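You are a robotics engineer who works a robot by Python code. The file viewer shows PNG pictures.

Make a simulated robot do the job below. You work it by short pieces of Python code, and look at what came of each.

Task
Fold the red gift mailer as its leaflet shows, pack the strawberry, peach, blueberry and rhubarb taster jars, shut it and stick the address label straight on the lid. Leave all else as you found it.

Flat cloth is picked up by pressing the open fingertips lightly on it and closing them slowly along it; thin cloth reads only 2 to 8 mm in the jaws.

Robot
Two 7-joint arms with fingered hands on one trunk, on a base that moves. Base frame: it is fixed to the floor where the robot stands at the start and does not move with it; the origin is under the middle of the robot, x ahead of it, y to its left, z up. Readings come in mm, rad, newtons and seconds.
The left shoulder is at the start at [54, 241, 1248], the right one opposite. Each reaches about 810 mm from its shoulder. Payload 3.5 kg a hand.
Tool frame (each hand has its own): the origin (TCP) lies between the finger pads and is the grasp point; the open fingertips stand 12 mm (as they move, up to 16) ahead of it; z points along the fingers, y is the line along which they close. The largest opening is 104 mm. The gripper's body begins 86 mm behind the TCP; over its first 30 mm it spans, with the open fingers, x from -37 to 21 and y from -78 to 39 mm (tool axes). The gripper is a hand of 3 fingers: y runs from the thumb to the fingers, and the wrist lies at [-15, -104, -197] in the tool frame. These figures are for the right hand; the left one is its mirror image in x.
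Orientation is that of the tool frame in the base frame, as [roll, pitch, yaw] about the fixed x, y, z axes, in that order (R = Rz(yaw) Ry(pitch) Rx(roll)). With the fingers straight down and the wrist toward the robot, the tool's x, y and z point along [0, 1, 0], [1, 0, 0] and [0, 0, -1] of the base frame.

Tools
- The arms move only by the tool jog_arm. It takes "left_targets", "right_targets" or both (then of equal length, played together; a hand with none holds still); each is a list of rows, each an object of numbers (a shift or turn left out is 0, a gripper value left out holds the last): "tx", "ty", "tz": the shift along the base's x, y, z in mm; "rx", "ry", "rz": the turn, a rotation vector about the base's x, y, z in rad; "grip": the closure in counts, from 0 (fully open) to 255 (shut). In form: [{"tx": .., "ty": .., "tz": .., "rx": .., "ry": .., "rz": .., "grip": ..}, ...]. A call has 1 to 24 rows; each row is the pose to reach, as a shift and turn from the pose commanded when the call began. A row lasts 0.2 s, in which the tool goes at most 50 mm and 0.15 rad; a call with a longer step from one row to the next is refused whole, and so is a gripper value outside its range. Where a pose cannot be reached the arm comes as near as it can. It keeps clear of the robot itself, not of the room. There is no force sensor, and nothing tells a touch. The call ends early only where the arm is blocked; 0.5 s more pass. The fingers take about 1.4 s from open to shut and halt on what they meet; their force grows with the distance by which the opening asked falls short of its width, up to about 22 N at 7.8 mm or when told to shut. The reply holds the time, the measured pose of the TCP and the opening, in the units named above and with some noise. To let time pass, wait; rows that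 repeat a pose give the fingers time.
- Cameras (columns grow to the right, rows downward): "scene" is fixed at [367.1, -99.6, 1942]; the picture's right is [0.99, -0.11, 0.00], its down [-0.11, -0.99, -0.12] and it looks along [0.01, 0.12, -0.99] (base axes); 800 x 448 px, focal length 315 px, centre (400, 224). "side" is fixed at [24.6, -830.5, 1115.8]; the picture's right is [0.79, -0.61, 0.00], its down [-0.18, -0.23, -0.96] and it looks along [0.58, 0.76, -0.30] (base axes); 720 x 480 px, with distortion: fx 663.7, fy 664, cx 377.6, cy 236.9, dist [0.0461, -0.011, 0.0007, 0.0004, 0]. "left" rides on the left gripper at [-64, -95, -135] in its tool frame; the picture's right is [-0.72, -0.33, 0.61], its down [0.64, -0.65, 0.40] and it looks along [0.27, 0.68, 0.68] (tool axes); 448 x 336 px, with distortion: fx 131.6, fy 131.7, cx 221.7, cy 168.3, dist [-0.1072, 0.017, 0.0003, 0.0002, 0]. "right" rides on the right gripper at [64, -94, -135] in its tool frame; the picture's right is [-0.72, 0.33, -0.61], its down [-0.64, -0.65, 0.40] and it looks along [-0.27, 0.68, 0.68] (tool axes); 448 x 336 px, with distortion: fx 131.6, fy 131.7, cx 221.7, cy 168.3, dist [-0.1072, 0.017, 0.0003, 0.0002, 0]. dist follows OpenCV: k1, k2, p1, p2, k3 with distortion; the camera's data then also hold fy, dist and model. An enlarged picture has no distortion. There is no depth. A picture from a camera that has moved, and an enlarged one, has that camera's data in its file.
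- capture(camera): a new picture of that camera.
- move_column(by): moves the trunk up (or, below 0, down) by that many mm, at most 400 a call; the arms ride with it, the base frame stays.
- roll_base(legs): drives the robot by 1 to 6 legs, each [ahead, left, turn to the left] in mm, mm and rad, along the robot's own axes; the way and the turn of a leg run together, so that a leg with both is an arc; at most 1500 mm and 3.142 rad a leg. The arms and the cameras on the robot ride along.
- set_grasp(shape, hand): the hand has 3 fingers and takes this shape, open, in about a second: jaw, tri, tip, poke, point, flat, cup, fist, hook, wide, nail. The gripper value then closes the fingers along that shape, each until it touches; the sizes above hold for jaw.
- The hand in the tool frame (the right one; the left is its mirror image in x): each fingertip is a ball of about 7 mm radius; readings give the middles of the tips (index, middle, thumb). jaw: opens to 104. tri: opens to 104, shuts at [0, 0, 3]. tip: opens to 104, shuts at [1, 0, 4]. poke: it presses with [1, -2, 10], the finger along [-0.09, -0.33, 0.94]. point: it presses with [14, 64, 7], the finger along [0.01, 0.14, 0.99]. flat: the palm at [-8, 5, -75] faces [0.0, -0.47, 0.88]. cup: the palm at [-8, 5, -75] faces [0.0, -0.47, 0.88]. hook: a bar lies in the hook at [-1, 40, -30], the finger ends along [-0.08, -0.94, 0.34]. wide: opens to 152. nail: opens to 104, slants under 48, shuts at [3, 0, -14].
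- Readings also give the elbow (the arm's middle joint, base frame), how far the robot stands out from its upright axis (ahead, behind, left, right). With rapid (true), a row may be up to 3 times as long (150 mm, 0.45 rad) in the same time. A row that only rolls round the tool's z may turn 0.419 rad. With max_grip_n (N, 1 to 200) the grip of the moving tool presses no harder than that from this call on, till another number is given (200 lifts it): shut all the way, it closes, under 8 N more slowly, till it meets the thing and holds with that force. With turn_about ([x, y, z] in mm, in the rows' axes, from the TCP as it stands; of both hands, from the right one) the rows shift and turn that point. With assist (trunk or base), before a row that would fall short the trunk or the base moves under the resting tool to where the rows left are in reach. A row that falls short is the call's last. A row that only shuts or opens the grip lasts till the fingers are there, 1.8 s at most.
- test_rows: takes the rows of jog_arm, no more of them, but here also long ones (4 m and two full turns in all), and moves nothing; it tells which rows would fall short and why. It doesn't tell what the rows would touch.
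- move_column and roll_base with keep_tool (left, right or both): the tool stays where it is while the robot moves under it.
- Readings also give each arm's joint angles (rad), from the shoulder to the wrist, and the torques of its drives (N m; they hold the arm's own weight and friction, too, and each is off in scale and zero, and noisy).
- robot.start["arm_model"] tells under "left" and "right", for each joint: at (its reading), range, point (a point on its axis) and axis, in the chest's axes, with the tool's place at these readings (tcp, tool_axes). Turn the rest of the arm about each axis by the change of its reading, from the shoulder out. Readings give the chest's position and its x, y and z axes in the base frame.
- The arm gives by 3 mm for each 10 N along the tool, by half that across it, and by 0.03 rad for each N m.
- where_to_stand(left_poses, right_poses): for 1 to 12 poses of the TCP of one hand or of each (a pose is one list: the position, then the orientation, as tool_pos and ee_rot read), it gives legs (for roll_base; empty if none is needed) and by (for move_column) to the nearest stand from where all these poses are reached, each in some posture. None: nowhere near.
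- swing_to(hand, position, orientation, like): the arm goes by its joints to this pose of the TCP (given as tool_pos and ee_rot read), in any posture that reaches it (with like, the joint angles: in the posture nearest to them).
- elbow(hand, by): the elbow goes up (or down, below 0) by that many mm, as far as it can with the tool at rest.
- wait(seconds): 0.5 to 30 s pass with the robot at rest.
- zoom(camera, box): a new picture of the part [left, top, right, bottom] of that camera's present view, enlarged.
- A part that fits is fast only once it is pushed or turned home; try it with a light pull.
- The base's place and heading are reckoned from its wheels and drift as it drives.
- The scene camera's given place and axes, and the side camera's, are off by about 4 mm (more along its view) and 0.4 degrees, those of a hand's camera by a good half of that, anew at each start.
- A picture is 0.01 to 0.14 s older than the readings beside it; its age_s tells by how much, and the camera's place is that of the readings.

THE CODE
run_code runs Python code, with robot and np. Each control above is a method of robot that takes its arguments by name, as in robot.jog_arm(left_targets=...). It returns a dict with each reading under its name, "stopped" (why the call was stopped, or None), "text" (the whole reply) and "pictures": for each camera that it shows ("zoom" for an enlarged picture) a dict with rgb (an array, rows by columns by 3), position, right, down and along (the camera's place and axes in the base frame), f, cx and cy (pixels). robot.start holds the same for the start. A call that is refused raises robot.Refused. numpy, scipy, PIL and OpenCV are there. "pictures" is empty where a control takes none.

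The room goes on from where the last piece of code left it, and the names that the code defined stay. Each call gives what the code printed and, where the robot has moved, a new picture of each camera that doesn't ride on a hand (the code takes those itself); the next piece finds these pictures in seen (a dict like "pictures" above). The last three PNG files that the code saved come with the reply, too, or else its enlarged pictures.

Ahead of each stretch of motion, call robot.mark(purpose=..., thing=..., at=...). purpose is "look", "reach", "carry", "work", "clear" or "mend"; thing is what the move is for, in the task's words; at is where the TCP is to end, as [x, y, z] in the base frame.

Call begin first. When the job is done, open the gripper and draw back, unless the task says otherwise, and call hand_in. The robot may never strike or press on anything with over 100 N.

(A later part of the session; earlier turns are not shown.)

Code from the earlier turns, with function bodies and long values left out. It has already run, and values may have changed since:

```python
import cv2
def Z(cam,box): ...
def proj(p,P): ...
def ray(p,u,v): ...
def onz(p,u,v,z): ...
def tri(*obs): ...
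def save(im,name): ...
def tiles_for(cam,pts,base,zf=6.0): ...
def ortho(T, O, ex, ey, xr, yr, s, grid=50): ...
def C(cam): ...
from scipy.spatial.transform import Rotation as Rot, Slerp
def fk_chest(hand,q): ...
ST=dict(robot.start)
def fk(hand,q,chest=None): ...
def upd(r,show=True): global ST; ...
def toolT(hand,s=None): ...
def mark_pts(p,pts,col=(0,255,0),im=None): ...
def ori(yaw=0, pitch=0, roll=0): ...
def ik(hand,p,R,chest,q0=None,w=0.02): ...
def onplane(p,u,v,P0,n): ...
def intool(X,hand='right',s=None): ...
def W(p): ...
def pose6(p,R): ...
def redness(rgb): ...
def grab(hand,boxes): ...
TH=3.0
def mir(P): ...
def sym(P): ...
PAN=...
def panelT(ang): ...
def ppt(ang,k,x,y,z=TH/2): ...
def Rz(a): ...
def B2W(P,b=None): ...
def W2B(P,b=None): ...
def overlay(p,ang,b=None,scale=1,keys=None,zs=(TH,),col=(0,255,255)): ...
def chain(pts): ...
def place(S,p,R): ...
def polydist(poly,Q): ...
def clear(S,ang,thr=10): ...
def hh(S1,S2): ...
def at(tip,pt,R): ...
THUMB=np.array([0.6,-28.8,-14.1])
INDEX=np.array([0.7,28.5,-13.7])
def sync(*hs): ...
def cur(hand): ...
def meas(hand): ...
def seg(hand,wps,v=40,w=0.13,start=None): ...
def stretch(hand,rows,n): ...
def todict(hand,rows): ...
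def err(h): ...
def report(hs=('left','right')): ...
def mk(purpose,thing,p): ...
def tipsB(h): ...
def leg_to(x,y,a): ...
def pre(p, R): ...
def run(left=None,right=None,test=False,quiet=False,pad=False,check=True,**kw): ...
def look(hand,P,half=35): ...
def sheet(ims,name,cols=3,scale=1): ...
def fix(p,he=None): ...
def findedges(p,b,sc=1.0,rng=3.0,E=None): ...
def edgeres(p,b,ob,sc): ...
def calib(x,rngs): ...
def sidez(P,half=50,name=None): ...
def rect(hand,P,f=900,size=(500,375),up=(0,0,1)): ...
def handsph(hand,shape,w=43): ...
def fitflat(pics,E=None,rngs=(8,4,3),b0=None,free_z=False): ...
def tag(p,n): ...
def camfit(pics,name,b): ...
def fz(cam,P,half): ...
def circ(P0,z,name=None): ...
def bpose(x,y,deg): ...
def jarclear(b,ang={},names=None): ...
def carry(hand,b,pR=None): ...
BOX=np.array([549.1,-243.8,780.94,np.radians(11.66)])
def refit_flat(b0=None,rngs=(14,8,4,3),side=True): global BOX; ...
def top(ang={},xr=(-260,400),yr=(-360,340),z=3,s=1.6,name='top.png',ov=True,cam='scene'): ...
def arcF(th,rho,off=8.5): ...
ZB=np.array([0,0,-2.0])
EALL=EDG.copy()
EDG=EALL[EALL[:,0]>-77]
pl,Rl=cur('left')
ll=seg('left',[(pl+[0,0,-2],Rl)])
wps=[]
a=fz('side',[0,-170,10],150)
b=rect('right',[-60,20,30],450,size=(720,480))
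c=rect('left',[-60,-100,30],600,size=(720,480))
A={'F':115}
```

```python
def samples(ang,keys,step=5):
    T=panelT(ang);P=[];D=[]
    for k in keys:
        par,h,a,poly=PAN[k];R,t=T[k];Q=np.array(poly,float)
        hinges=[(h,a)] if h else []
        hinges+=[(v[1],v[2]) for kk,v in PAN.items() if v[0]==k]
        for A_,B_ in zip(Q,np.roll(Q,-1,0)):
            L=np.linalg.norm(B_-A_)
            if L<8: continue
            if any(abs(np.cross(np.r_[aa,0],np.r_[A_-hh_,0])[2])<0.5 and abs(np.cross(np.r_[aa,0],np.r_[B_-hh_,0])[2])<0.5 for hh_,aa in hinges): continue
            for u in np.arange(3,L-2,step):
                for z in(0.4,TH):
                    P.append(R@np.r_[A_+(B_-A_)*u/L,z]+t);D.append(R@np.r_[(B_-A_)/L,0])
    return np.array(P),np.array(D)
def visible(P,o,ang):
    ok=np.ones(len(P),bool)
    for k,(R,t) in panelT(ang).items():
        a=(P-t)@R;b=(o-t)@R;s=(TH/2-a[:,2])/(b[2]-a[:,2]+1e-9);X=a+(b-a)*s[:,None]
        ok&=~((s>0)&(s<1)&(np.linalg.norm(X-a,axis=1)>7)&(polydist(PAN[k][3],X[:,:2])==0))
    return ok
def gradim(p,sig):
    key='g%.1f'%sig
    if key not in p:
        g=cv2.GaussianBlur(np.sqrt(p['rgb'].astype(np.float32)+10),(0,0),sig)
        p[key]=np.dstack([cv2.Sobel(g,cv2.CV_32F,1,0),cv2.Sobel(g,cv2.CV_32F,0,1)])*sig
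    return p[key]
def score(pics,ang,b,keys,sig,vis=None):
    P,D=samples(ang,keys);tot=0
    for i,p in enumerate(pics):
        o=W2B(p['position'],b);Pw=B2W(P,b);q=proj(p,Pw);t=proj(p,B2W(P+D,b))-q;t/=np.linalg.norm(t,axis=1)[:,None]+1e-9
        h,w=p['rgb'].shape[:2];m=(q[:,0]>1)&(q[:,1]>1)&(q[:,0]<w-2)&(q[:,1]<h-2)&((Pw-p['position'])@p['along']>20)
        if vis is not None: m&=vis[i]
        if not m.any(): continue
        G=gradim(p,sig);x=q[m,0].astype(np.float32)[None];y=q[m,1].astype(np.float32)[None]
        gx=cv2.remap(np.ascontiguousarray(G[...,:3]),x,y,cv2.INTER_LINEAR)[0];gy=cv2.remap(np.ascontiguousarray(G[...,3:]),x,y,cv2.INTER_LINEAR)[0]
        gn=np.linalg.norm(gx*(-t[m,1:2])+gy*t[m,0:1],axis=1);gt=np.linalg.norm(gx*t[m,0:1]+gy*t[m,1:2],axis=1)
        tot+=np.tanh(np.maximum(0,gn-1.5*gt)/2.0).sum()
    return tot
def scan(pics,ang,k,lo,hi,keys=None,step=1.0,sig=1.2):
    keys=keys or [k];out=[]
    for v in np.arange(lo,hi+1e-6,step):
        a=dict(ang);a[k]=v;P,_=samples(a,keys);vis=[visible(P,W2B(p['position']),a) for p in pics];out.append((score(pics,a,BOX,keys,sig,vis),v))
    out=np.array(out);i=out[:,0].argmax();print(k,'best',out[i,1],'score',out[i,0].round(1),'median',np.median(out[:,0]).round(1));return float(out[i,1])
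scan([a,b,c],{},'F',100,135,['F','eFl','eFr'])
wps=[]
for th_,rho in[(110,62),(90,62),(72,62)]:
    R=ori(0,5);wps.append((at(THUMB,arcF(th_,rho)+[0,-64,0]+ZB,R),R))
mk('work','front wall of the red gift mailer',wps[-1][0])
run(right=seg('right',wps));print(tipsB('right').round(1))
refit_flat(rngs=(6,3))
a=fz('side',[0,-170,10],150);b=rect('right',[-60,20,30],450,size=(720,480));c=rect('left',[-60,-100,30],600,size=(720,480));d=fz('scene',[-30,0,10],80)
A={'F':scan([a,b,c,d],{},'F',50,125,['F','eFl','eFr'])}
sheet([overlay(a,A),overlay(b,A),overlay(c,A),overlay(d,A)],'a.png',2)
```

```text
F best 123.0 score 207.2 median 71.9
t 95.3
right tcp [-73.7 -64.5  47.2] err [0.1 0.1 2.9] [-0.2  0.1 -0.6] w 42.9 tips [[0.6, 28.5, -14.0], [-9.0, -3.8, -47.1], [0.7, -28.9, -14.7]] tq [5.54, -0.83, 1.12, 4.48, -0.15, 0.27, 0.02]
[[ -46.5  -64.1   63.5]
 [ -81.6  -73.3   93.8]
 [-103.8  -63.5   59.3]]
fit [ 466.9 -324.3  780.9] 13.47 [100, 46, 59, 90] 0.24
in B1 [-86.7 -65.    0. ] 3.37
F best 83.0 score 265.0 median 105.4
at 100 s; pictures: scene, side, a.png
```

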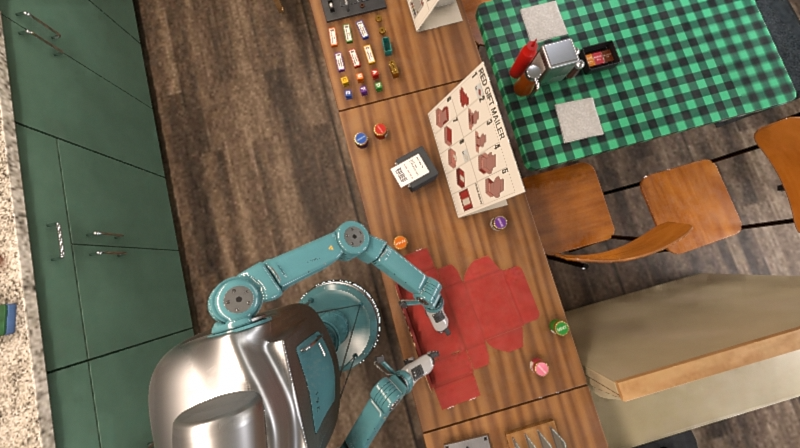

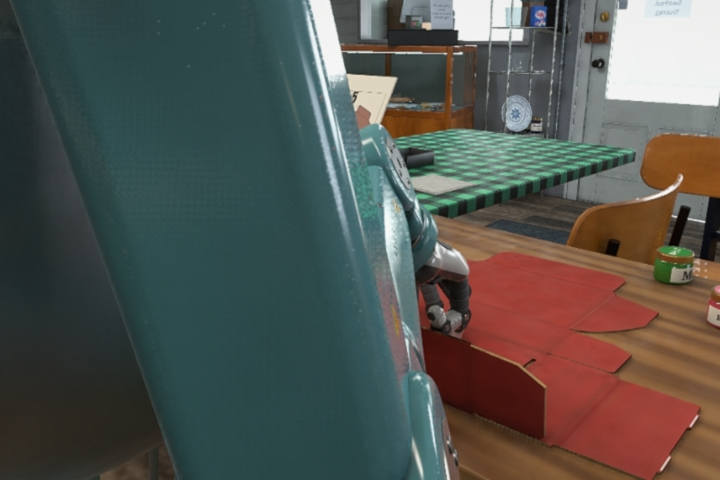

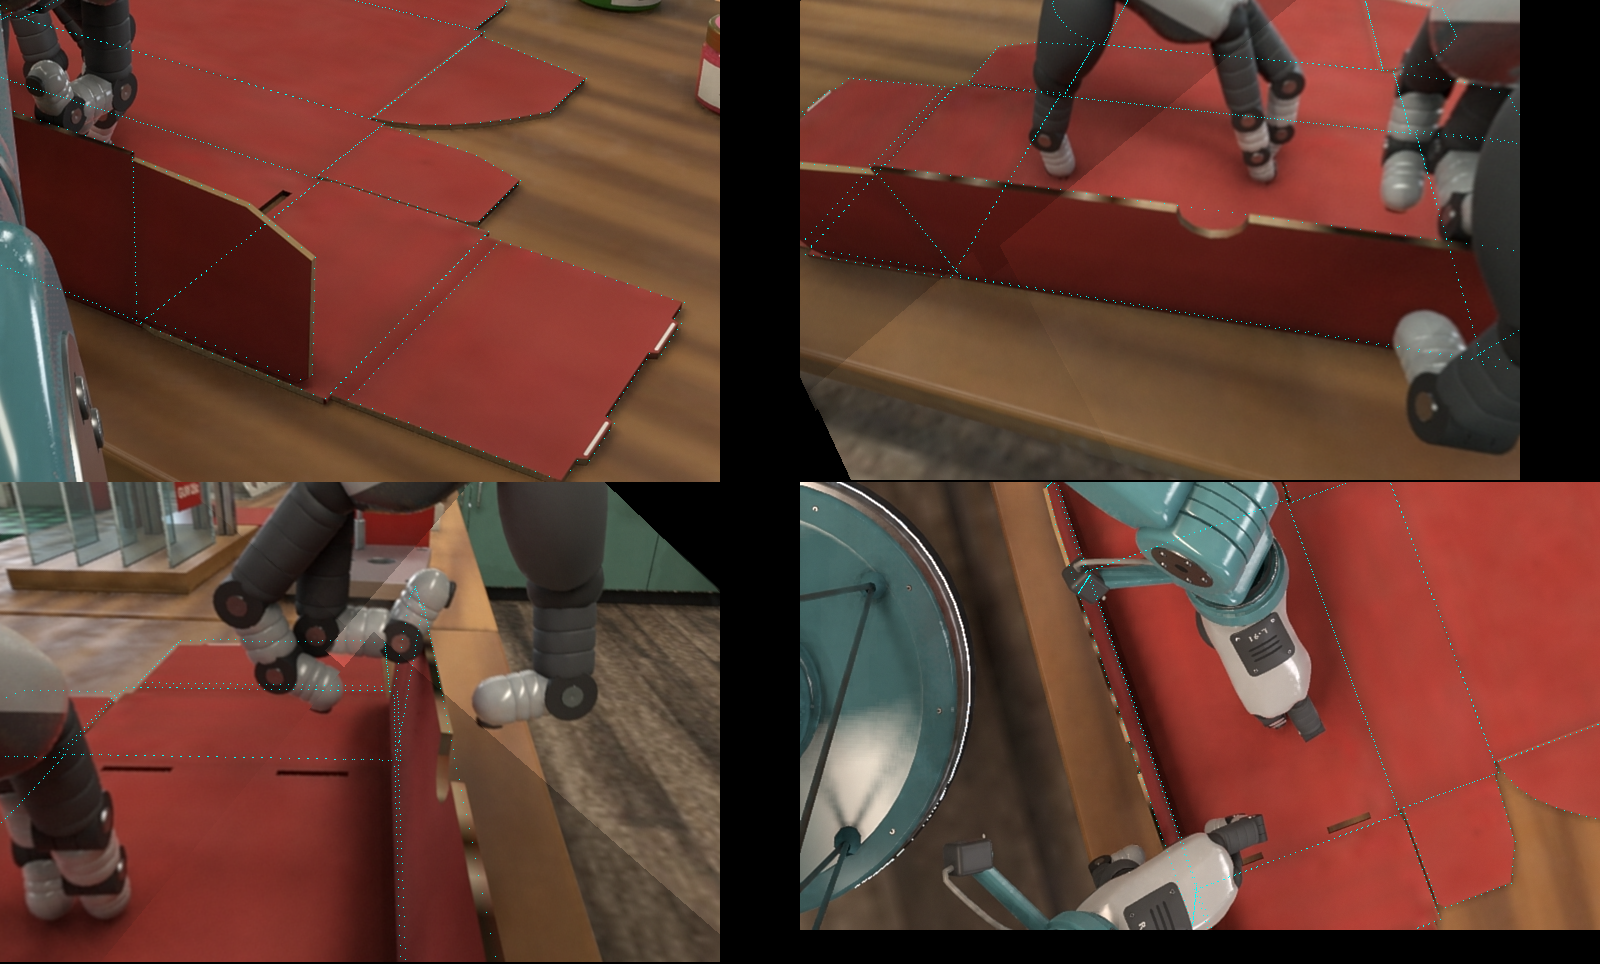

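```python
ZB=np.array([0,0,-3.0])
wps=[]
for th_,rho in[(90,62),(110,62),(124,62),(133.5,62)]:
    R=ori(0,5);wps.append((at(THUMB,arcF(th_,rho)+[1.5,-60,0]+ZB,R),R))
mk('work','front wall of the red gift mailer',wps[-1][0])
run(right=seg('right',wps));print(tipsB('right').round(1))
refit_flat(rngs=(8,3))
a=fz('side',[0,-170,10],150);b=rect('right',[-60,20,30],450,size=(720,480));c=rect('left',[-60,-100,30],600,size=(720,480));d=fz('scene',[-30,0,10],80)
A={'F':scan([a,b,c,d],{},'F',110,140,['F','eFl','eFr'])}
sheet([overlay(a,A),overlay(c,A)],'a.png',2)
```

```text
t 101.6
right tcp [ -9.2 -60.6  40.7] err [-0.6  0.   2.9] [-0.3  0.3 -0.4] w 42.5 tips [[0.6, 28.5, -14.0], [-9.0, -3.8, -47.1], [0.6, -30.5, -15.8]] tq [9.07, -1.17, 2.41, 4.61, -0.47, 0.95, 0.09]
[[ 18.1 -60.1  56.9]
 [-16.9 -69.3  87.3]
 [-40.9 -59.7  53.9]]
fit [ 467.  -324.4  780.9] 13.47 [90, 46, 59, 78] 0.2
in B1 [-86.7 -65.    0. ] 3.38
F best 133.0 score 269.1 median 113.0
at 107 s; pictures: scene, side, a.png
```

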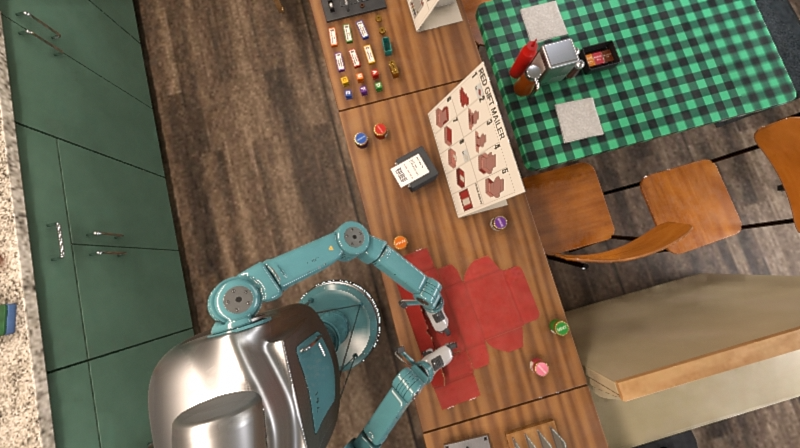

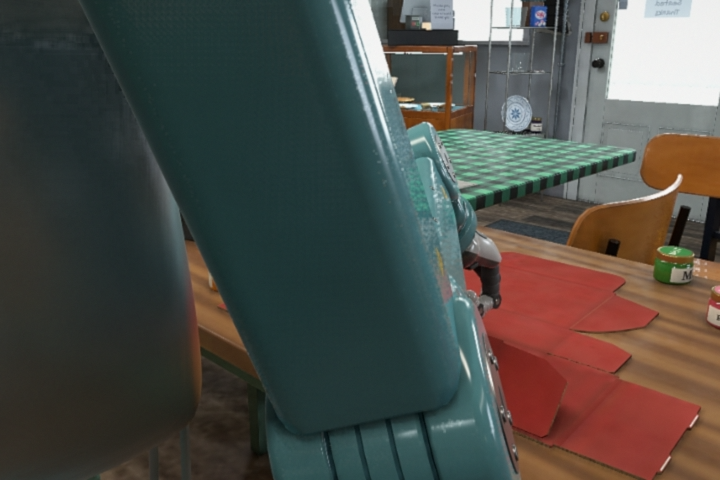

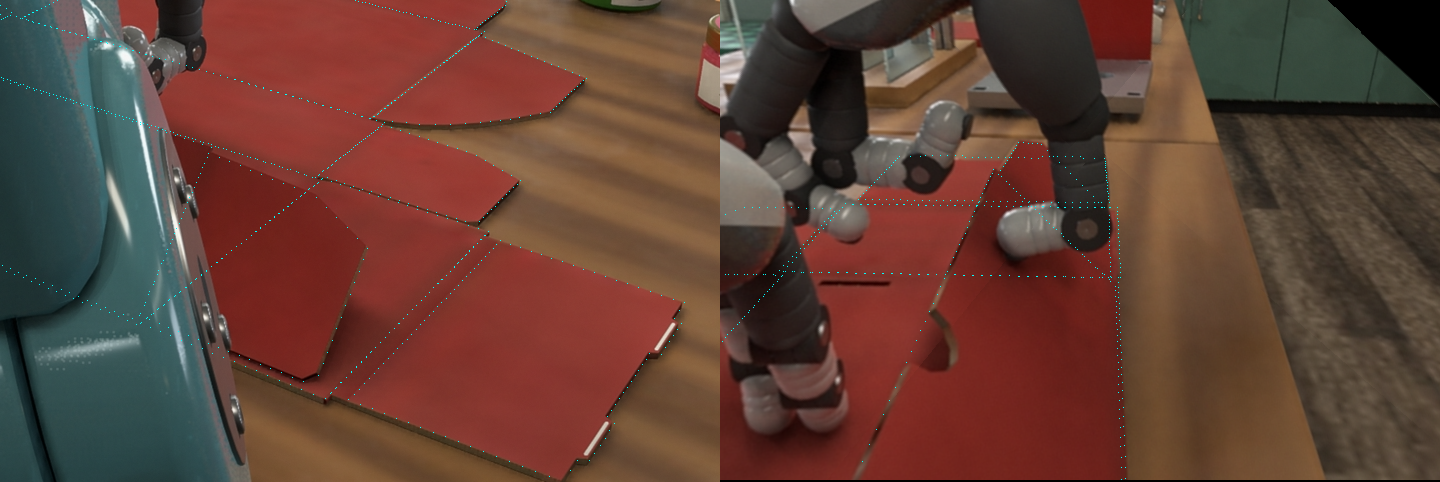

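```python
wps=[]
for th_,rho in[(115,62),(95,62),(78,64)]:
    R=ori(0,5);wps.append((at(THUMB,arcF(th_,rho)+[0,-60,0]+ZB,R),R))
mk('clear','front wall of the red gift mailer',wps[-1][0])
run(right=seg('right',wps));print(tipsB('right').round(1))
a=fz('side',[0,-170,10],150);b=rect('right',[-60,20,30],450,size=(720,480));c=rect('left',[-60,-100,30],600,size=(720,480));d=fz('scene',[-30,0,10],80)
A={'F':scan([a,b,c,d],{},'F',70,110,['F','eFl','eFr'],step=0.5)}
sheet([overlay(a,A),overlay(c,A)],'a.png',2)
```

```text
t 108.2
right tcp [-66.9 -62.   50.1] err [ 1.3 -1.4  2.3] [-0.2  0.2 -0.5] w 42.5 tips [[0.6, 28.5, -14.0], [-9.0, -3.8, -47.1], [1.6, -29.1, -14.9]] tq [6.16, -1.3, 1.23, 4.49, -0.17, 0.36, 0.04]
[[-39.7 -61.5  66.4]
 [-74.8 -70.8  96.7]
 [-97.2 -60.1  62.4]]
F best 104.5 score 274.8 median 107.1
at 111 s; pictures: scene, side, a.png
```

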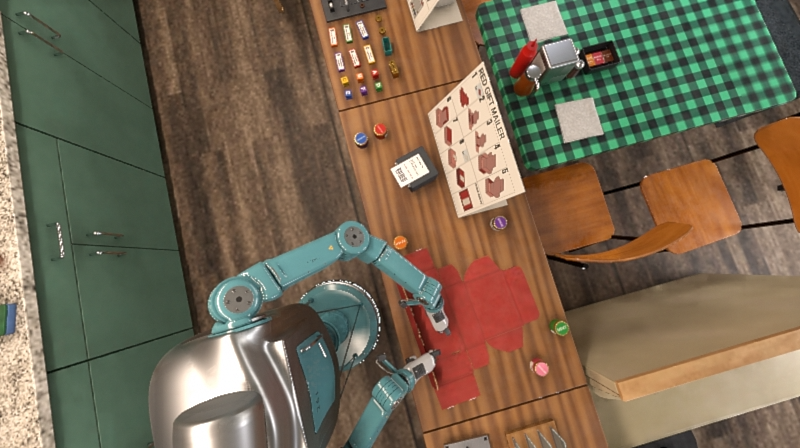

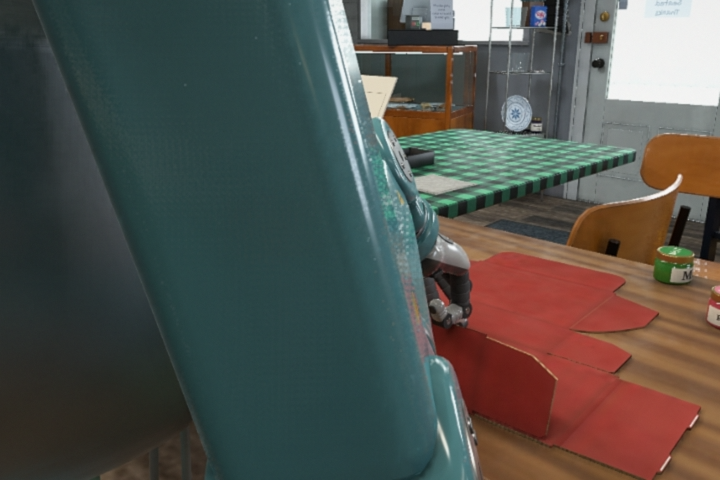

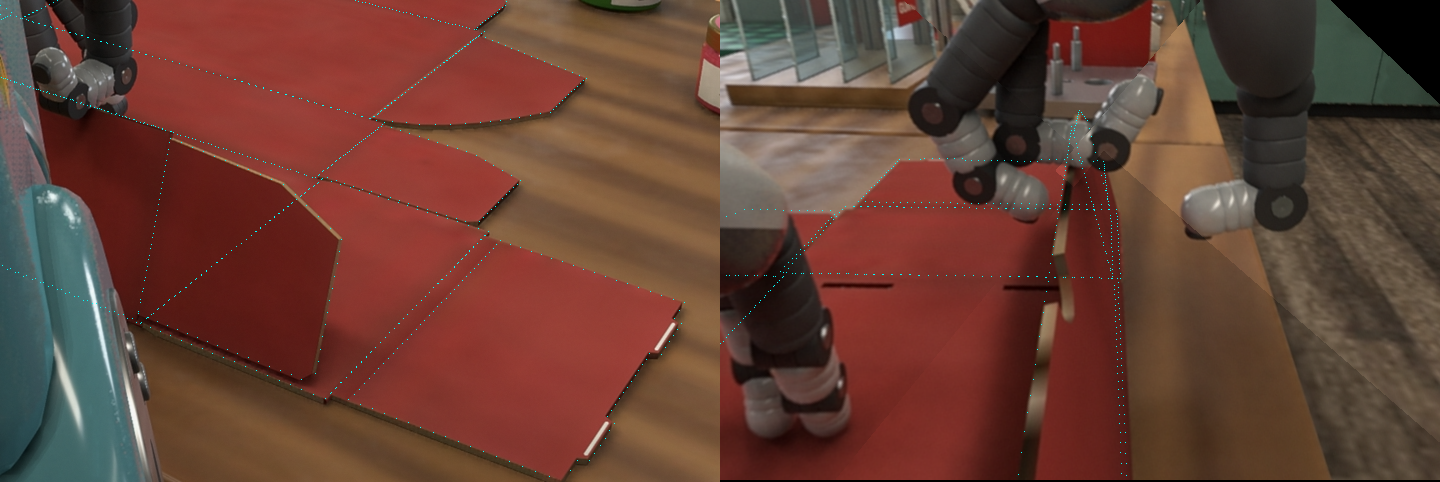

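```python
p,R=cur('right')
run(right=seg('right',[(p+[6,0,12],R)]));print(tipsB('right').round(1))
def views(P=[-60,0,30]):
    return [fz('side',[0,-170,10],150),rect('right',[-60,20,30],450,size=(720,480)),rect('left',[-60,-100,30],600,size=(720,480)),fz('scene',[-30,0,10],80)]
a,b,c,d=views()
A={'F':scan([a,b,c,d],{},'F',70,135,['F','eFl','eFr'],step=0.5)}
sheet([overlay(a,A),overlay(c,A)],'a.png',2)
```

```text
t 114.2
right tcp [-62.5 -60.9  61.6] err [-0.3 -0.3  1.8] [-0.2  0.2 -0.5] w 42.5 tips [[0.6, 28.5, -14.0], [-9.0, -3.8, -47.1], [1.6, -29.1, -14.9]] tq [6.46, -0.99, 1.62, 4.7, -0.21, 0.53, 0.11]
[[-35.2 -60.4  77.9]
 [-70.3 -69.7 108.2]
 [-92.7 -59.   73.9]]
F best 103.0 score 299.2 median 122.9
at 117 s; pictures: scene, side, a.png
```

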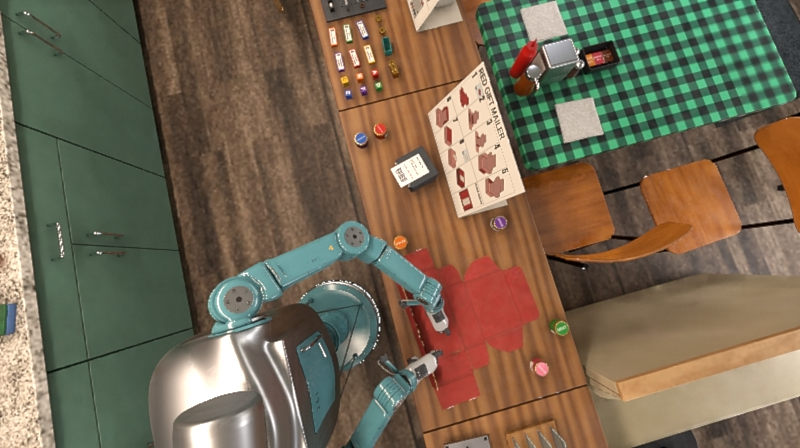

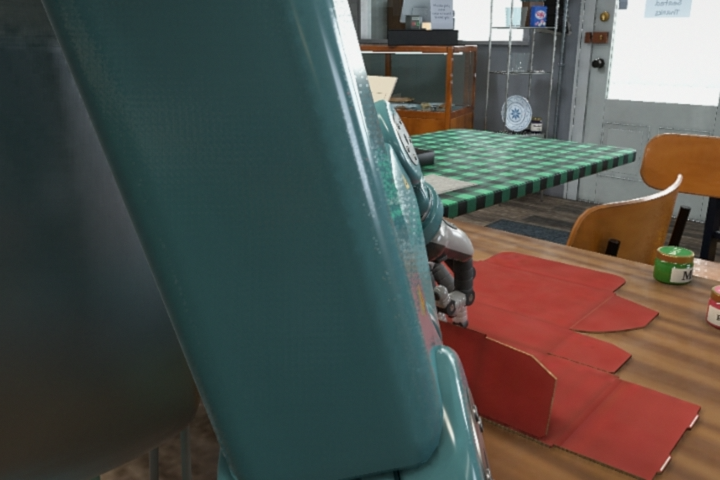

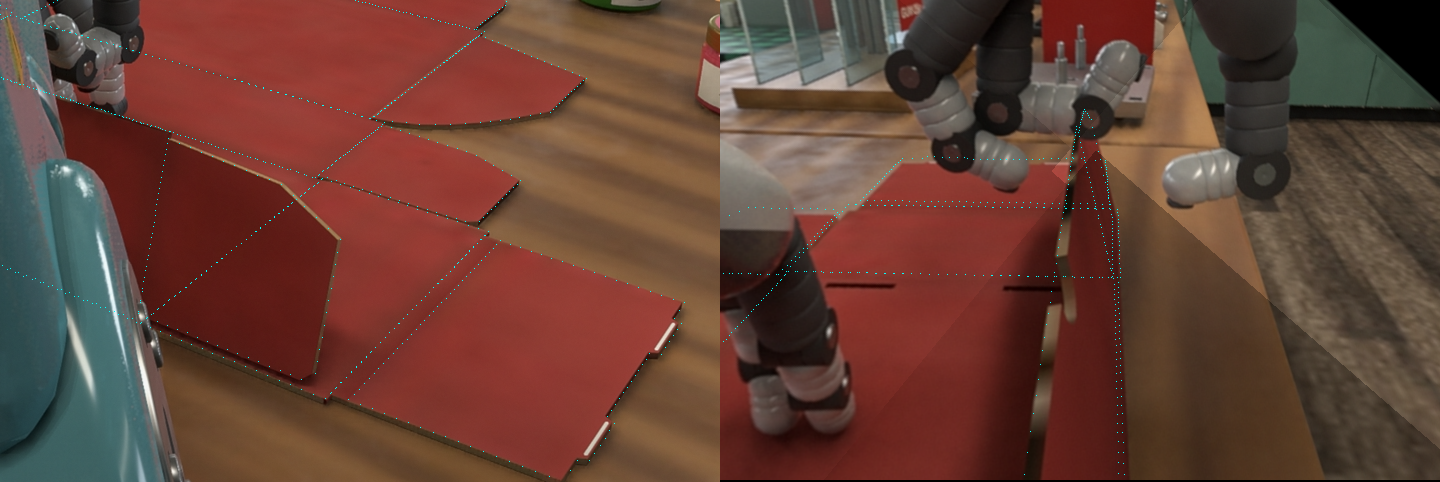

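```python
R=ori(0,-20);ZB=np.array([0,0,-2.0])
wps=[]
for th_,rho in[(108,67),(95,66),(80,66),(68,66),(60,66)]:
    wps.append((at(INDEX,arcF(th_,rho,-8.5)+[-0.5,-62,0]+ZB,R),R))
    print(th_,clear(place(handsph('right','nail'),wps[-1][0]-ZB,R),{'F':min(th_,103)},3),hh(place(handsph('left','jaw',104),*meas('left')),place(handsph('right','nail'),wps[-1][0],R)))
mk('mend','front wall of the red gift mailer',wps[-1][0])
run(right=seg('right',wps));print(tipsB('right').round(1))
refit_flat(rngs=(6,3));a,b,c,d=views()
A={'F':scan([a,b,c,d],{},'F',45,100,['F','eFl','eFr'])}
wps=[(at(INDEX,arcF(th_,rho,-8.5)+[0,-62,0]+ZB,R),R) for th_,rho in[(75,66),(90,68),(102,74)]]
run(right=seg('right',wps));print(tipsB('right').round(1))
a,b,c,d=views()
A={'F':scan([a,b,c,d],{},'F',60,110,['F','eFl','eFr'],step=0.5)}
sheet([overlay(a,A),overlay(c,A)],'a.png',2)
```

```text
108 [('mid', 'F', 0.3)] (31, 'index', 'index')
95 [('index', 'F', -1.1), ('mid', 'F', 1.8)] (42, 'index', 'index')
80 [('index', 'F', -1.1)] (55, 'index', 'index')
68 [('index', 'F', -1.0)] (66, 'index', 'index')
60 [('index', 'F', -1.0)] (73, 'index', 'index')
t 120.0
right tcp [-131.7  -63.    60. ] err [ 2.4 -0.3  2.2] [-0.1  0.2 -0.1] w 42.9 tips [[1.3, 28.7, -13.9], [-9.0, -3.8, -47.1], [1.6, -29.1, -14.9]] tq [6.2, -0.85, 1.48, 3.91, 0.26, -0.11, 0.0]
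[[ -99.9  -61.8   63.1]
 [-119.   -72.   105.5]
 [-153.8  -61.3   84. ]]
fit [ 467.  -324.4  780.9] 13.48 [108, 46, 59, 76] 0.23
in B1 [-86.7 -65.    0. ] 3.38
F best 57.0 score 186.9 median 79.0
t 127.3
right tcp [-82.1 -62.   68.3] err [2.2 0.7 1.3] [-0.2  0.4 -0. ] w 42.0 tips [[1.7, 27.6, -14.1], [-9.0, -3.8, -47.1], [1.6, -29.1, -14.9]] tq [8.23, -1.07, 2.29, 4.48, -0.1, 0.31, 0.08]
[[ -51.3  -60.3   71.8]
 [ -69.2  -70.9  113.7]
 [-104.1  -60.4   92.4]]
F best 68.0 score 231.6 median 77.9
at 130 s; pictures: scene, side, a.png
```

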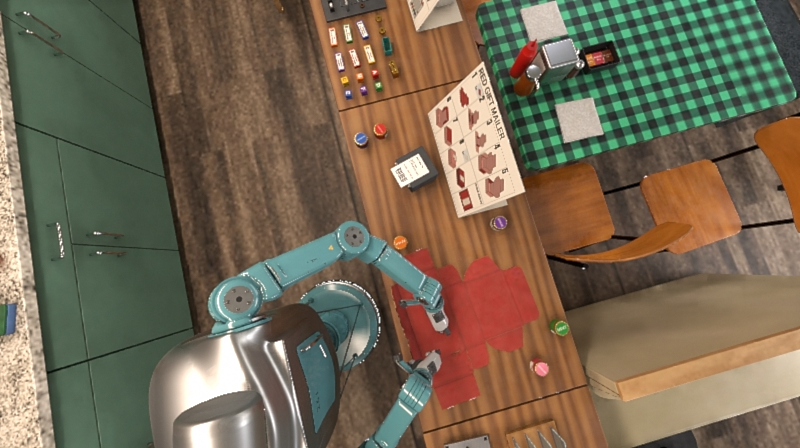

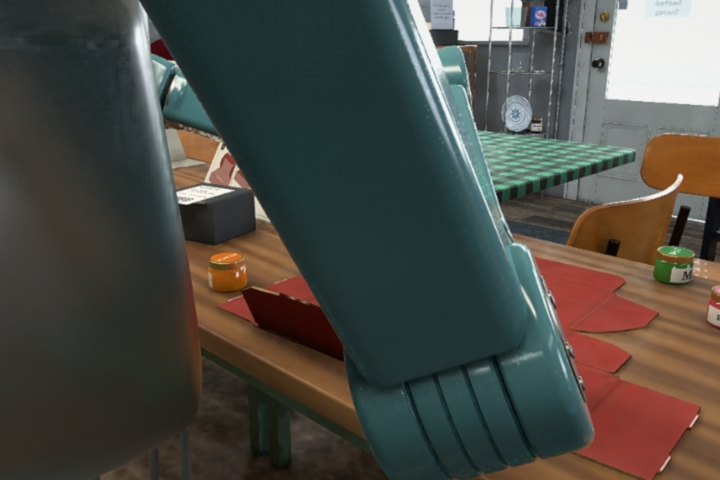

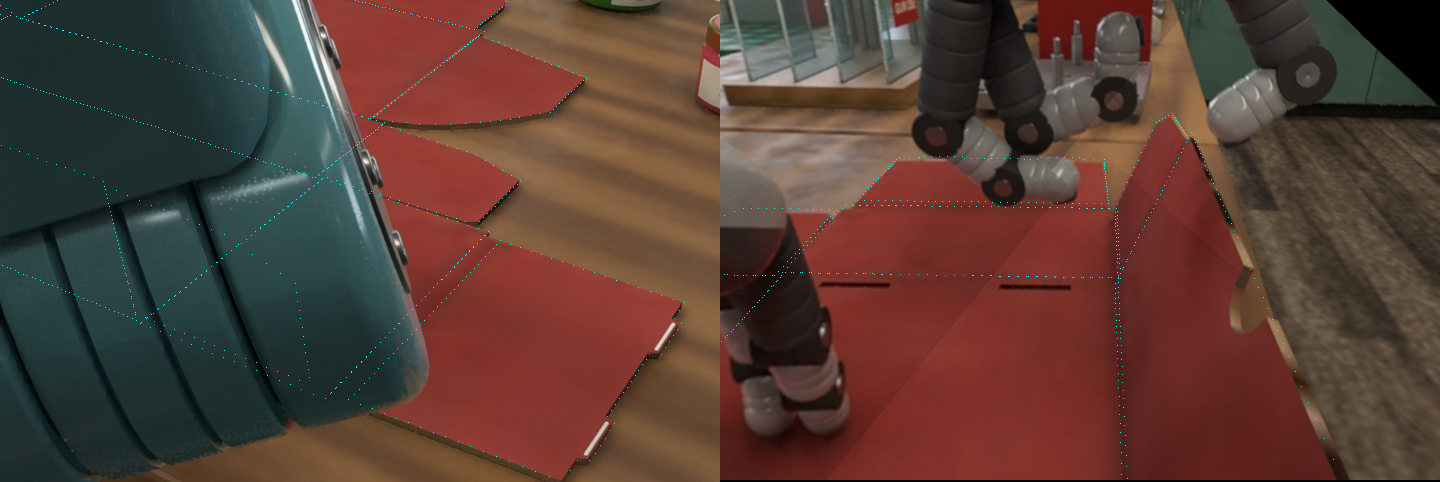

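```python
R=ori(5,18);ZB=np.array([0,0,-2.0])
wps=[(at(THUMB,[-122,-60,78],ori(3,-5)),ori(3,-5)),(at(THUMB,[-116,-60,56],R),R)]+[(at(THUMB,arcF(th_,63)+[0.5,-60,0]+ZB,R),R) for th_ in(80,95,107,116)]
mk('mend','front wall of the red gift mailer',wps[-1][0])
run(right=seg('right',wps));print(tipsB('right').round(1))
refit_flat(rngs=(6,3));a,b,c,d=views()
A={'F':scan([a,b,c,d],{},'F',100,130,['F','eFl','eFr'],step=0.5)}
sheet([overlay(b,A),overlay(c,A)],'a.png',2)
```

```text
t 133.5
right tcp [-23.8 -58.1  58.2] err [ 0.6 -0.3  2.8] [ 0.   0.2 -0.2] w 43.3 tips [[0.7, 29.6, -14.0], [-9.0, -3.8, -47.1], [0.3, -30.2, -14.7]] tq [6.92, 0.61, 3.4, 4.96, -0.68, 0.71, 0.14]
[[  0.  -55.4  80.5]
 [-40.9 -68.6 101.8]
 [-56.9 -60.6  62.9]]
fit [ 466.9 -324.4  780.9] 13.5 [92, 46, 56, 69] 0.21
in B1 [-86.8 -65.    0. ] 3.4
F best 115.5 score 191.4 median 90.9
at 138 s; pictures: scene, side, a.png
```

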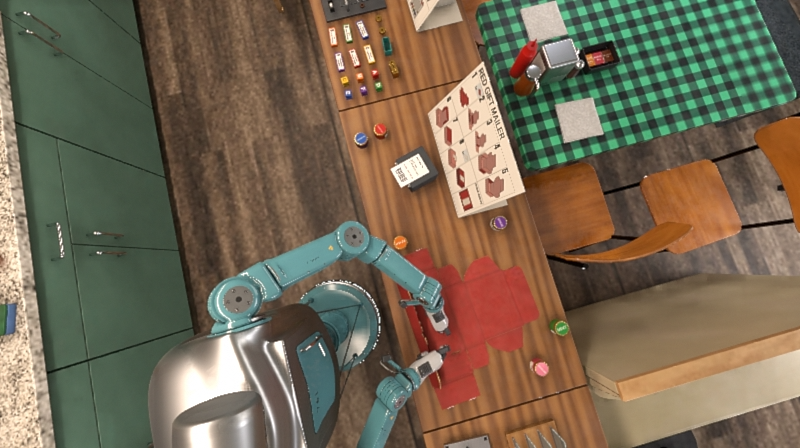

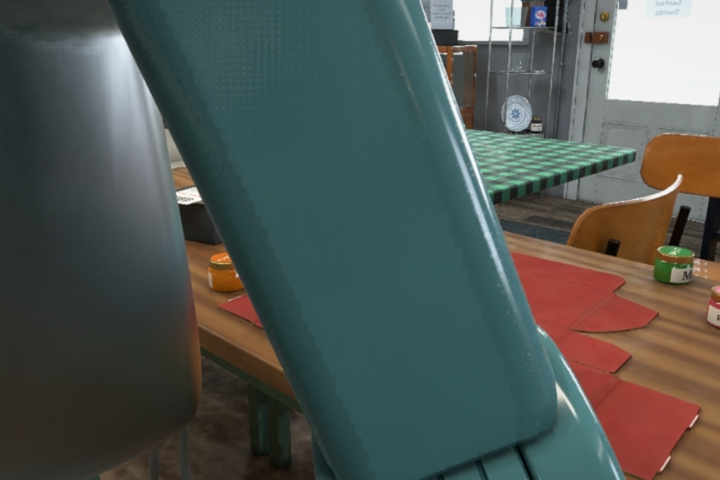

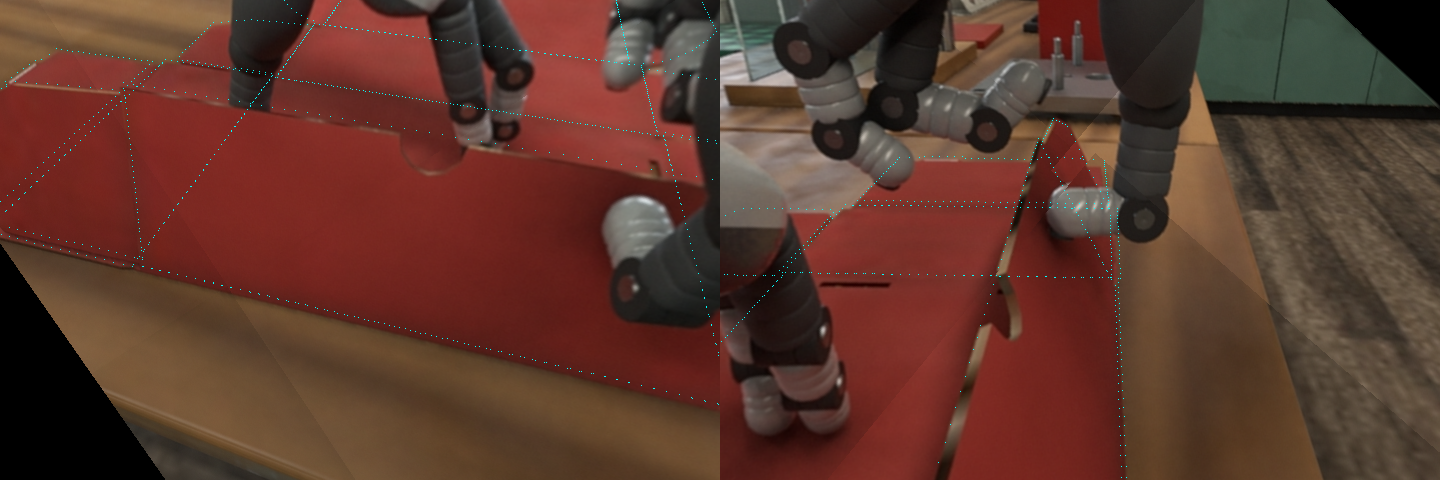

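```python
wps=[(at(THUMB,arcF(th_,rho)+[0,-60,0]+ZB,R),R) for th_,rho in((100,65),(84,70))]+[(at(THUMB,[-98,-66,98],R),R)]
mk('clear','front wall of the red gift mailer',wps[-1][0])
run(right=seg('right',wps));print(tipsB('right').round(1))
a,b,c,d=views()
A={'F':scan([a,b,c,d],{},'F',70,110,['F','eFl','eFr'],step=0.5)}
sheet([overlay(b,A),overlay(c,A)],'a.png',2)
```

```text
t 139.8
right tcp [-65.5 -65.   95.1] err [ 0.8 -1.2  1.6] [ 0.   0.2 -0.2] w 42.9 tips [[0.7, 29.6, -14.0], [-9.0, -3.8, -47.1], [1.5, -28.4, -14.6]] tq [5.68, 0.15, 1.95, 5.16, -0.41, 0.41, 0.05]
[[-41.7 -62.4 117.4]
 [-82.7 -75.5 138.7]
 [-97.  -66.2 100.3]]
F best 87.0 score 251.4 median 114.2
at 143 s; pictures: scene, side, a.png
```

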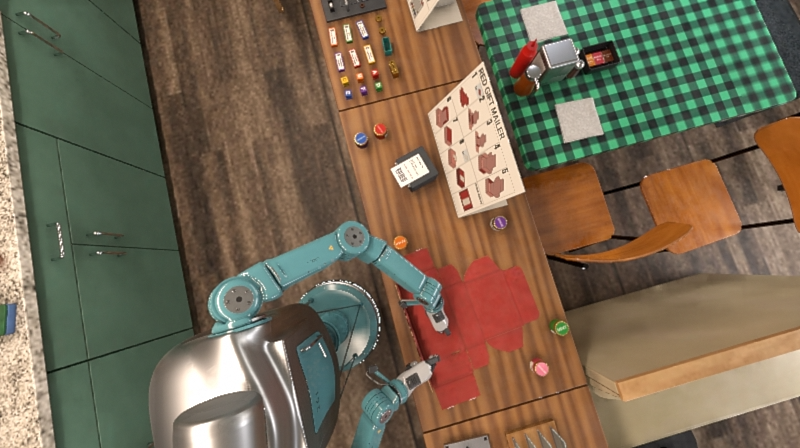

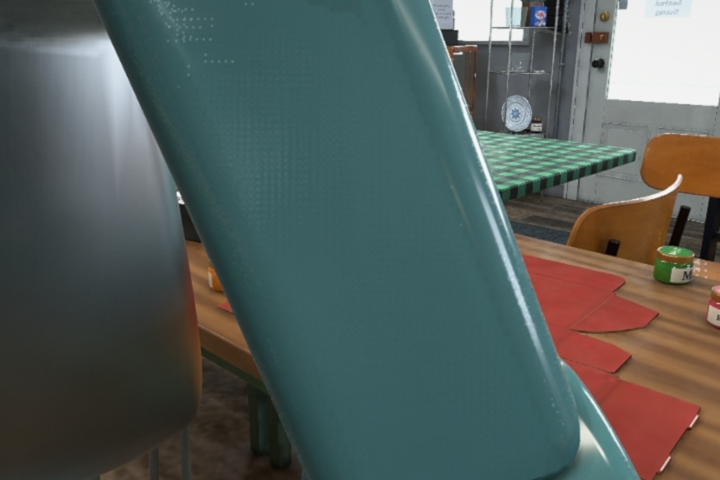

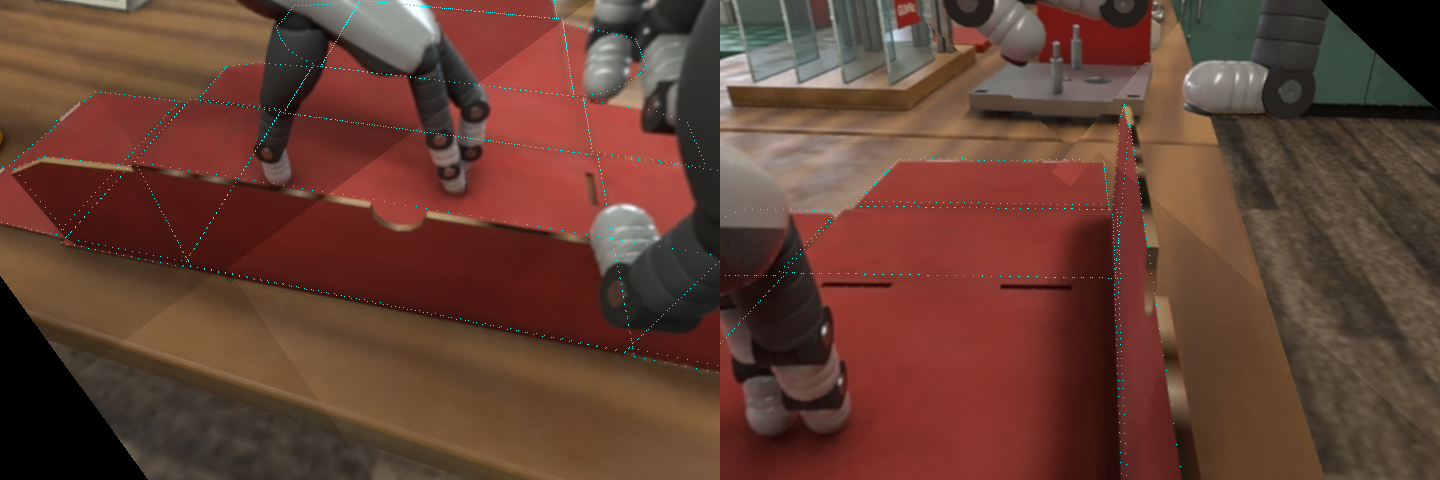

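```python
ANG={'F':87.0}
T_=top(ANG,xr=(-250,420),yr=(-640,100),s=1.3,name='a.png')
def Rside(psi,tau=0,gam=0,s=1):
    # right hand (s=1) from the right: z toward +y, fingers below (psi 0) or behind (psi 90)
    p=np.radians(psi);y=np.array([np.sin(p),0,-np.cos(p)]);z=np.array([0,s*1.,0]);R=np.column_stack([np.cross(y,z),y,z])
    return Rz(np.radians(-s*gam))@Rot.from_euler('x',-s*tau,degrees=True).as_matrix()@R
def chestB(dx=0,dy=0,dz=0):
    A=Rz(-BOX[3])@np.array(ST['chest axes']).T;h=ST['robot x, y, heading'][2]-BOX[3]
    return W2B(ST['chest position'])+Rz(h)@[dx,dy,dz],A
def lidang(th):
    d=min(th,16.7+0.1*th);return {**ANG,'B':th,'L':0.55*d,'dr':0.2*d}
def lidpose(th,psi,xc=232,yc=-128,tau=8,gam=0):
    a=lidang(th);R=Rside(psi,tau,gam);S=handsph('right','jaw',104);Rp,tp=panelT(a)['dr']
    c=ppt(a,'dr',xc,yc,-8);p=c-R@np.array([-2.5,59,3.5])
    V=np.vstack([S['index'],S['mid']]);L=((V[:,:3]@R.T+p)-tp)@Rp;m=polydist(PAN['dr'][3],L[:,:2])<3
    return p-Rp[:,2]*(L[m,2]+V[m,3]-1).max(),R,a
print('robot',W2B([*ST['robot x, y, heading'][:2],0]).round())
for dx,dz in((0,-70),(60,0),(60,-50)):
  print(dx,dz);q=np.array(ST['right_joint angles'])
  for th_,psi in((10,35),(30,48),(60,70),(90,90),(116,100)):
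    p,R,a=lidpose(th_,psi);q,e=ik('right',p,R,chestB(dx,0,dz),q);pts=fk('right',q,chestB(dx,0,dz))[2]
    print(' ',th_,p.round(),round(e,1),q.round(2),'elb',pts[3].round(),'wr',pts[5].round(),clear(place(handsph('right','jaw',104),p,R),a,4) if dx==0 else '')
for y0,x0,rl,yaw in((85,-25,15,-90),(85,-20,10,-90),(70,-25,15,-90),(90,-20,15,-80)):
    R=ori(yaw,0,0);R=Rot.from_euler('y',-rl,degrees=True).as_matrix()@R;p=at([0,59,3.5],[x0,y0,10],R)
    print(y0,x0,rl,yaw,[c for c in clear(place(handsph('left','jaw',104),p,R),lidang(118),14) if c[1] not in('table','floor','Sl','Pl','Il')])
```

```text
robot [-468.   54. -781.]
0 -70
  10 [ 201. -125.   69.] 25.7 [ 1.19  0.12  0.08  0.2   0.95 -1.17  0.71] elb [-155. -247.  285.] wr [ 100. -300.  183.] [('index', 'dr', -2.9), ('mid', 'table', 3.3)]
  30 [ 168. -127.  124.] 0.0 [ 0.94  0.13  0.11  0.79  1.01 -1.34  0.77] elb [-192. -248.  219.] wr [  80. -314.  210.] [('index', 'dr', -2.8), ('mid', 'dr', 0.9)]
  60 [  90. -129.  164.] 0.0 [ 0.57  0.12  0.21  1.44  1.15 -1.39  0.65] elb [-272. -240.  143.] wr [ -13. -321.  213.] [('index', 'dr', -2.4), ('mid', 'dr', -0.9)]
  90 [   6. -132.  160.] 0.0 [ 0.29  0.05  0.34  1.71  1.37 -1.39  0.28] elb [-347. -220.  106.] wr [ -99. -329.  172.] [('index', 'dr', 2.9), ('mid', 'dr', -1.0)]
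  116 [ -61. -134.  129.] 0.0 [ 0.1  -0.01  0.43  1.78  1.53 -1.44 -0.01] elb [-405. -200.   94.] wr [-161. -334.  124.] [('mid', 'dr', -1.0)]
60 0
  10 [ 201. -125.   69.] 6.7 [ 1.05  0.12  0.23  0.2   0.89 -1.16  0.55] elb [-115. -252.  315.] wr [ 122. -307.  176.] 
  30 [ 168. -127.  124.] 0.0 [ 0.67  0.07  0.24  1.04  0.94 -1.38  0.7 ] elb [-187. -232.  229.] wr [  80. -314.  210.] 
  60 [  90. -129.  164.] 0.0 [ 0.35  0.02  0.33  1.54  1.13 -1.42  0.48] elb [-269. -213.  181.] wr [ -13. -321.  213.] 
  90 [   6. -132.  160.] 0.0 [ 0.11 -0.06  0.46  1.71  1.38 -1.47  0.06] elb [-341. -189.  165.] wr [ -99. -329.  172.] 
  116 [ -61. -134.  129.] 0.0 [-0.05 -0.1   0.54  1.7   1.55 -1.55 -0.27] elb [-387. -175.  164.] wr [-161. -334.  124.] 
60 -50
  10 [ 201. -125.   69.] 0.0 [ 0.9   0.11  0.14  0.65  0.91 -1.34  0.82] elb [-138. -245.  230.] wr [ 129. -310.  173.] 
  30 [ 168. -127.  124.] 0.0 [ 0.66  0.1   0.18  1.21  0.97 -1.45  0.87] elb [-188. -239.  179.] wr [  80. -314.  210.] 
  60 [  90. -129.  164.] 0.0 [ 0.37  0.06  0.28  1.68  1.15 -1.45  0.65] elb [-264. -227.  134.] wr [ -13. -321.  213.] 
  90 [   6. -132.  160.] 0.0 [ 0.11 -0.02  0.42  1.87  1.39 -1.46  0.24] elb [-340. -200.  115.] wr [ -99. -329.  172.] 
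  116 [ -61. -134.  129.] 0.0 [-0.07 -0.09  0.51  1.89  1.56 -1.52 -0.09] elb [-394. -179.  114.] wr [-161. -334.  124.] 
85 -25 15 -90 [('body', 'dl', -4.2), ('index', 'F', 13.2), ('index', 'eFl', 13.9)]
85 -20 10 -90 [('body', 'L', 13.7), ('body', 'dl', -15.4), ('mid', 'dl', 13.2)]
70 -25 15 -90 [('body', 'dl', -10.4), ('index', 'F', 13.2)]
90 -20 15 -80 [('body', 'eFl', 13.7), ('body', 'dl', 7.4), ('thumb', 'eFl', 13.7), ('index', 'F', 13.5), ('index', 'eFl', 14.0)]
at 147 s; pictures: a.png
```

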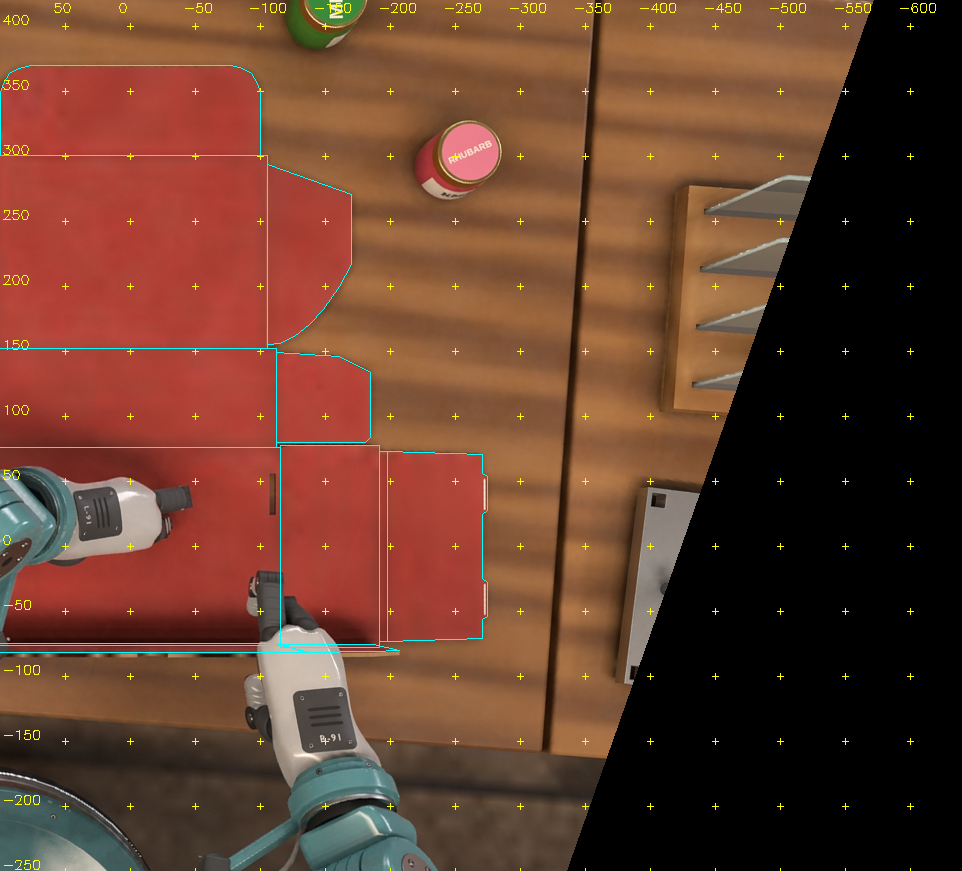

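```python
hd=ST['robot x, y, heading'][2]-BOX[3];fw=Rz(hd)@[90,0,0]
RP=ori(0,-20);pPin=np.array([-79.5,-85,57])
pS,RS,_=lidpose(10,35)
pW=pS+[-25,-85,45]
rr=seg('right',[([-20,-150,130],ori(20,5)),(pW-fw,RS)])
pl,Rl=cur('left')
ll=seg('left',[(pl+[0,0,45],Rl,60),([-20,10,125],ori(-35,-10),110),(pPin+[10,25,70]-fw*0.35,RP,130)])
n=max(len(ll),len(rr));l2=stretch('left',ll,n);r2=stretch('right',rr,n)
print(min(hh(place(handsph('left','jaw',80),a[0],a[1]),place(handsph('right','jaw',80),b[0],b[1])) for a,b in zip(l2,r2)))
print([clear(place(handsph('left','jaw',104),a[0],a[1]),ANG,8) for a in l2[3:]],[clear(place(handsph('right','jaw',104),a[0],a[1]),ANG,8) for a in r2])
run(left=ll,right=rr,test=True)
```

```text
(65, 'index', 'index')
[[], [], [], [], [], [], [], [], [], [], [], [], [], [], []] [[], [], [], [], [], [], [], [], [], [], [], [], [], [], [], [], [], []]
every row is in reach
at 149 s; pictures: scene, side
```

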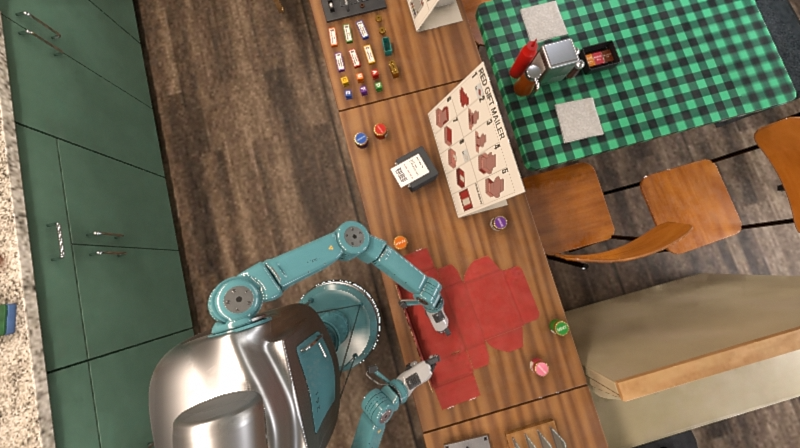

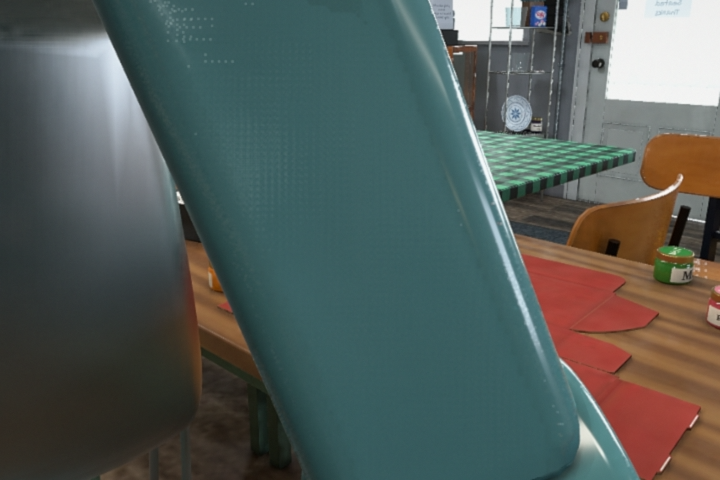

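```python
pW=pS+[-15,-65,45]
rr=seg('right',[([-20,-150,130],ori(20,5)),(pW-fw,RS)])
mk('reach','lid of the red gift mailer',pW)
run(left=ll,right=rr)
upd(robot.set_grasp(shape='jaw',hand='right'))
r=upd(robot.roll_base(legs=[[90,0,0]]));sync();print(ST['robot x, y, heading']);report()
pr=[rect('right',[100,-100,3],400),rect('left',[0,-150,3],400),rect('left',[-79,0,60],500)]
sheet([overlay(p,ANG) for p in pr],'a.png')
```

```text
t 153.4
left tcp [-102.8  -58.9  126.8] err [-1.9 -0.9 -0.2] [-0.1  0.3  0.2] w 50.9 tips [[-5.5, 31.7, 4.2], [10.1, 32.4, 4.9], [-0.1, -32.2, 2.9]] tq [15.21, -2.38, 3.88, 3.02, -0.33, 0.08, -0.03]
right tcp [  97.3 -185.5  114.7] err [ 1.3 -1.1  0.7] [0.2 0.3 0.4] w 43.3 tips [[0.7, 29.6, -14.0], [-9.0, -3.8, -47.1], [0.6, -28.9, -14.8]] tq [12.14, 4.17, 2.1, 4.54, 0.61, 0.16, 0.03]
t 154.3 stopped None
t 155.8 stopped None
[85.6, -364.4, 0.172]
left tcp [-11.6 -65.4 126.2] err [0. 0. 0.] [0. 0. 0.] w 51.1 tips [[-5.5, 31.7, 4.2], [10.1, 32.4, 4.9], [-0.1, -32.2, 2.9]] tq [14.6, -2.58, 3.67, 3.01, -0.31, -0.01, -0.03]
right tcp [ 188.  -191.4  113.8] err [0. 0. 0.] [0. 0. 0.] w 99.3 tips [[6.0, 58.5, 3.4], [-10.6, 58.9, 3.8], [-0.1, -59.2, 2.3]] tq [12.57, 3.96, 2.46, 4.38, 0.76, 0.03, -0.05]
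at 156 s; pictures: scene, side, a.png
```

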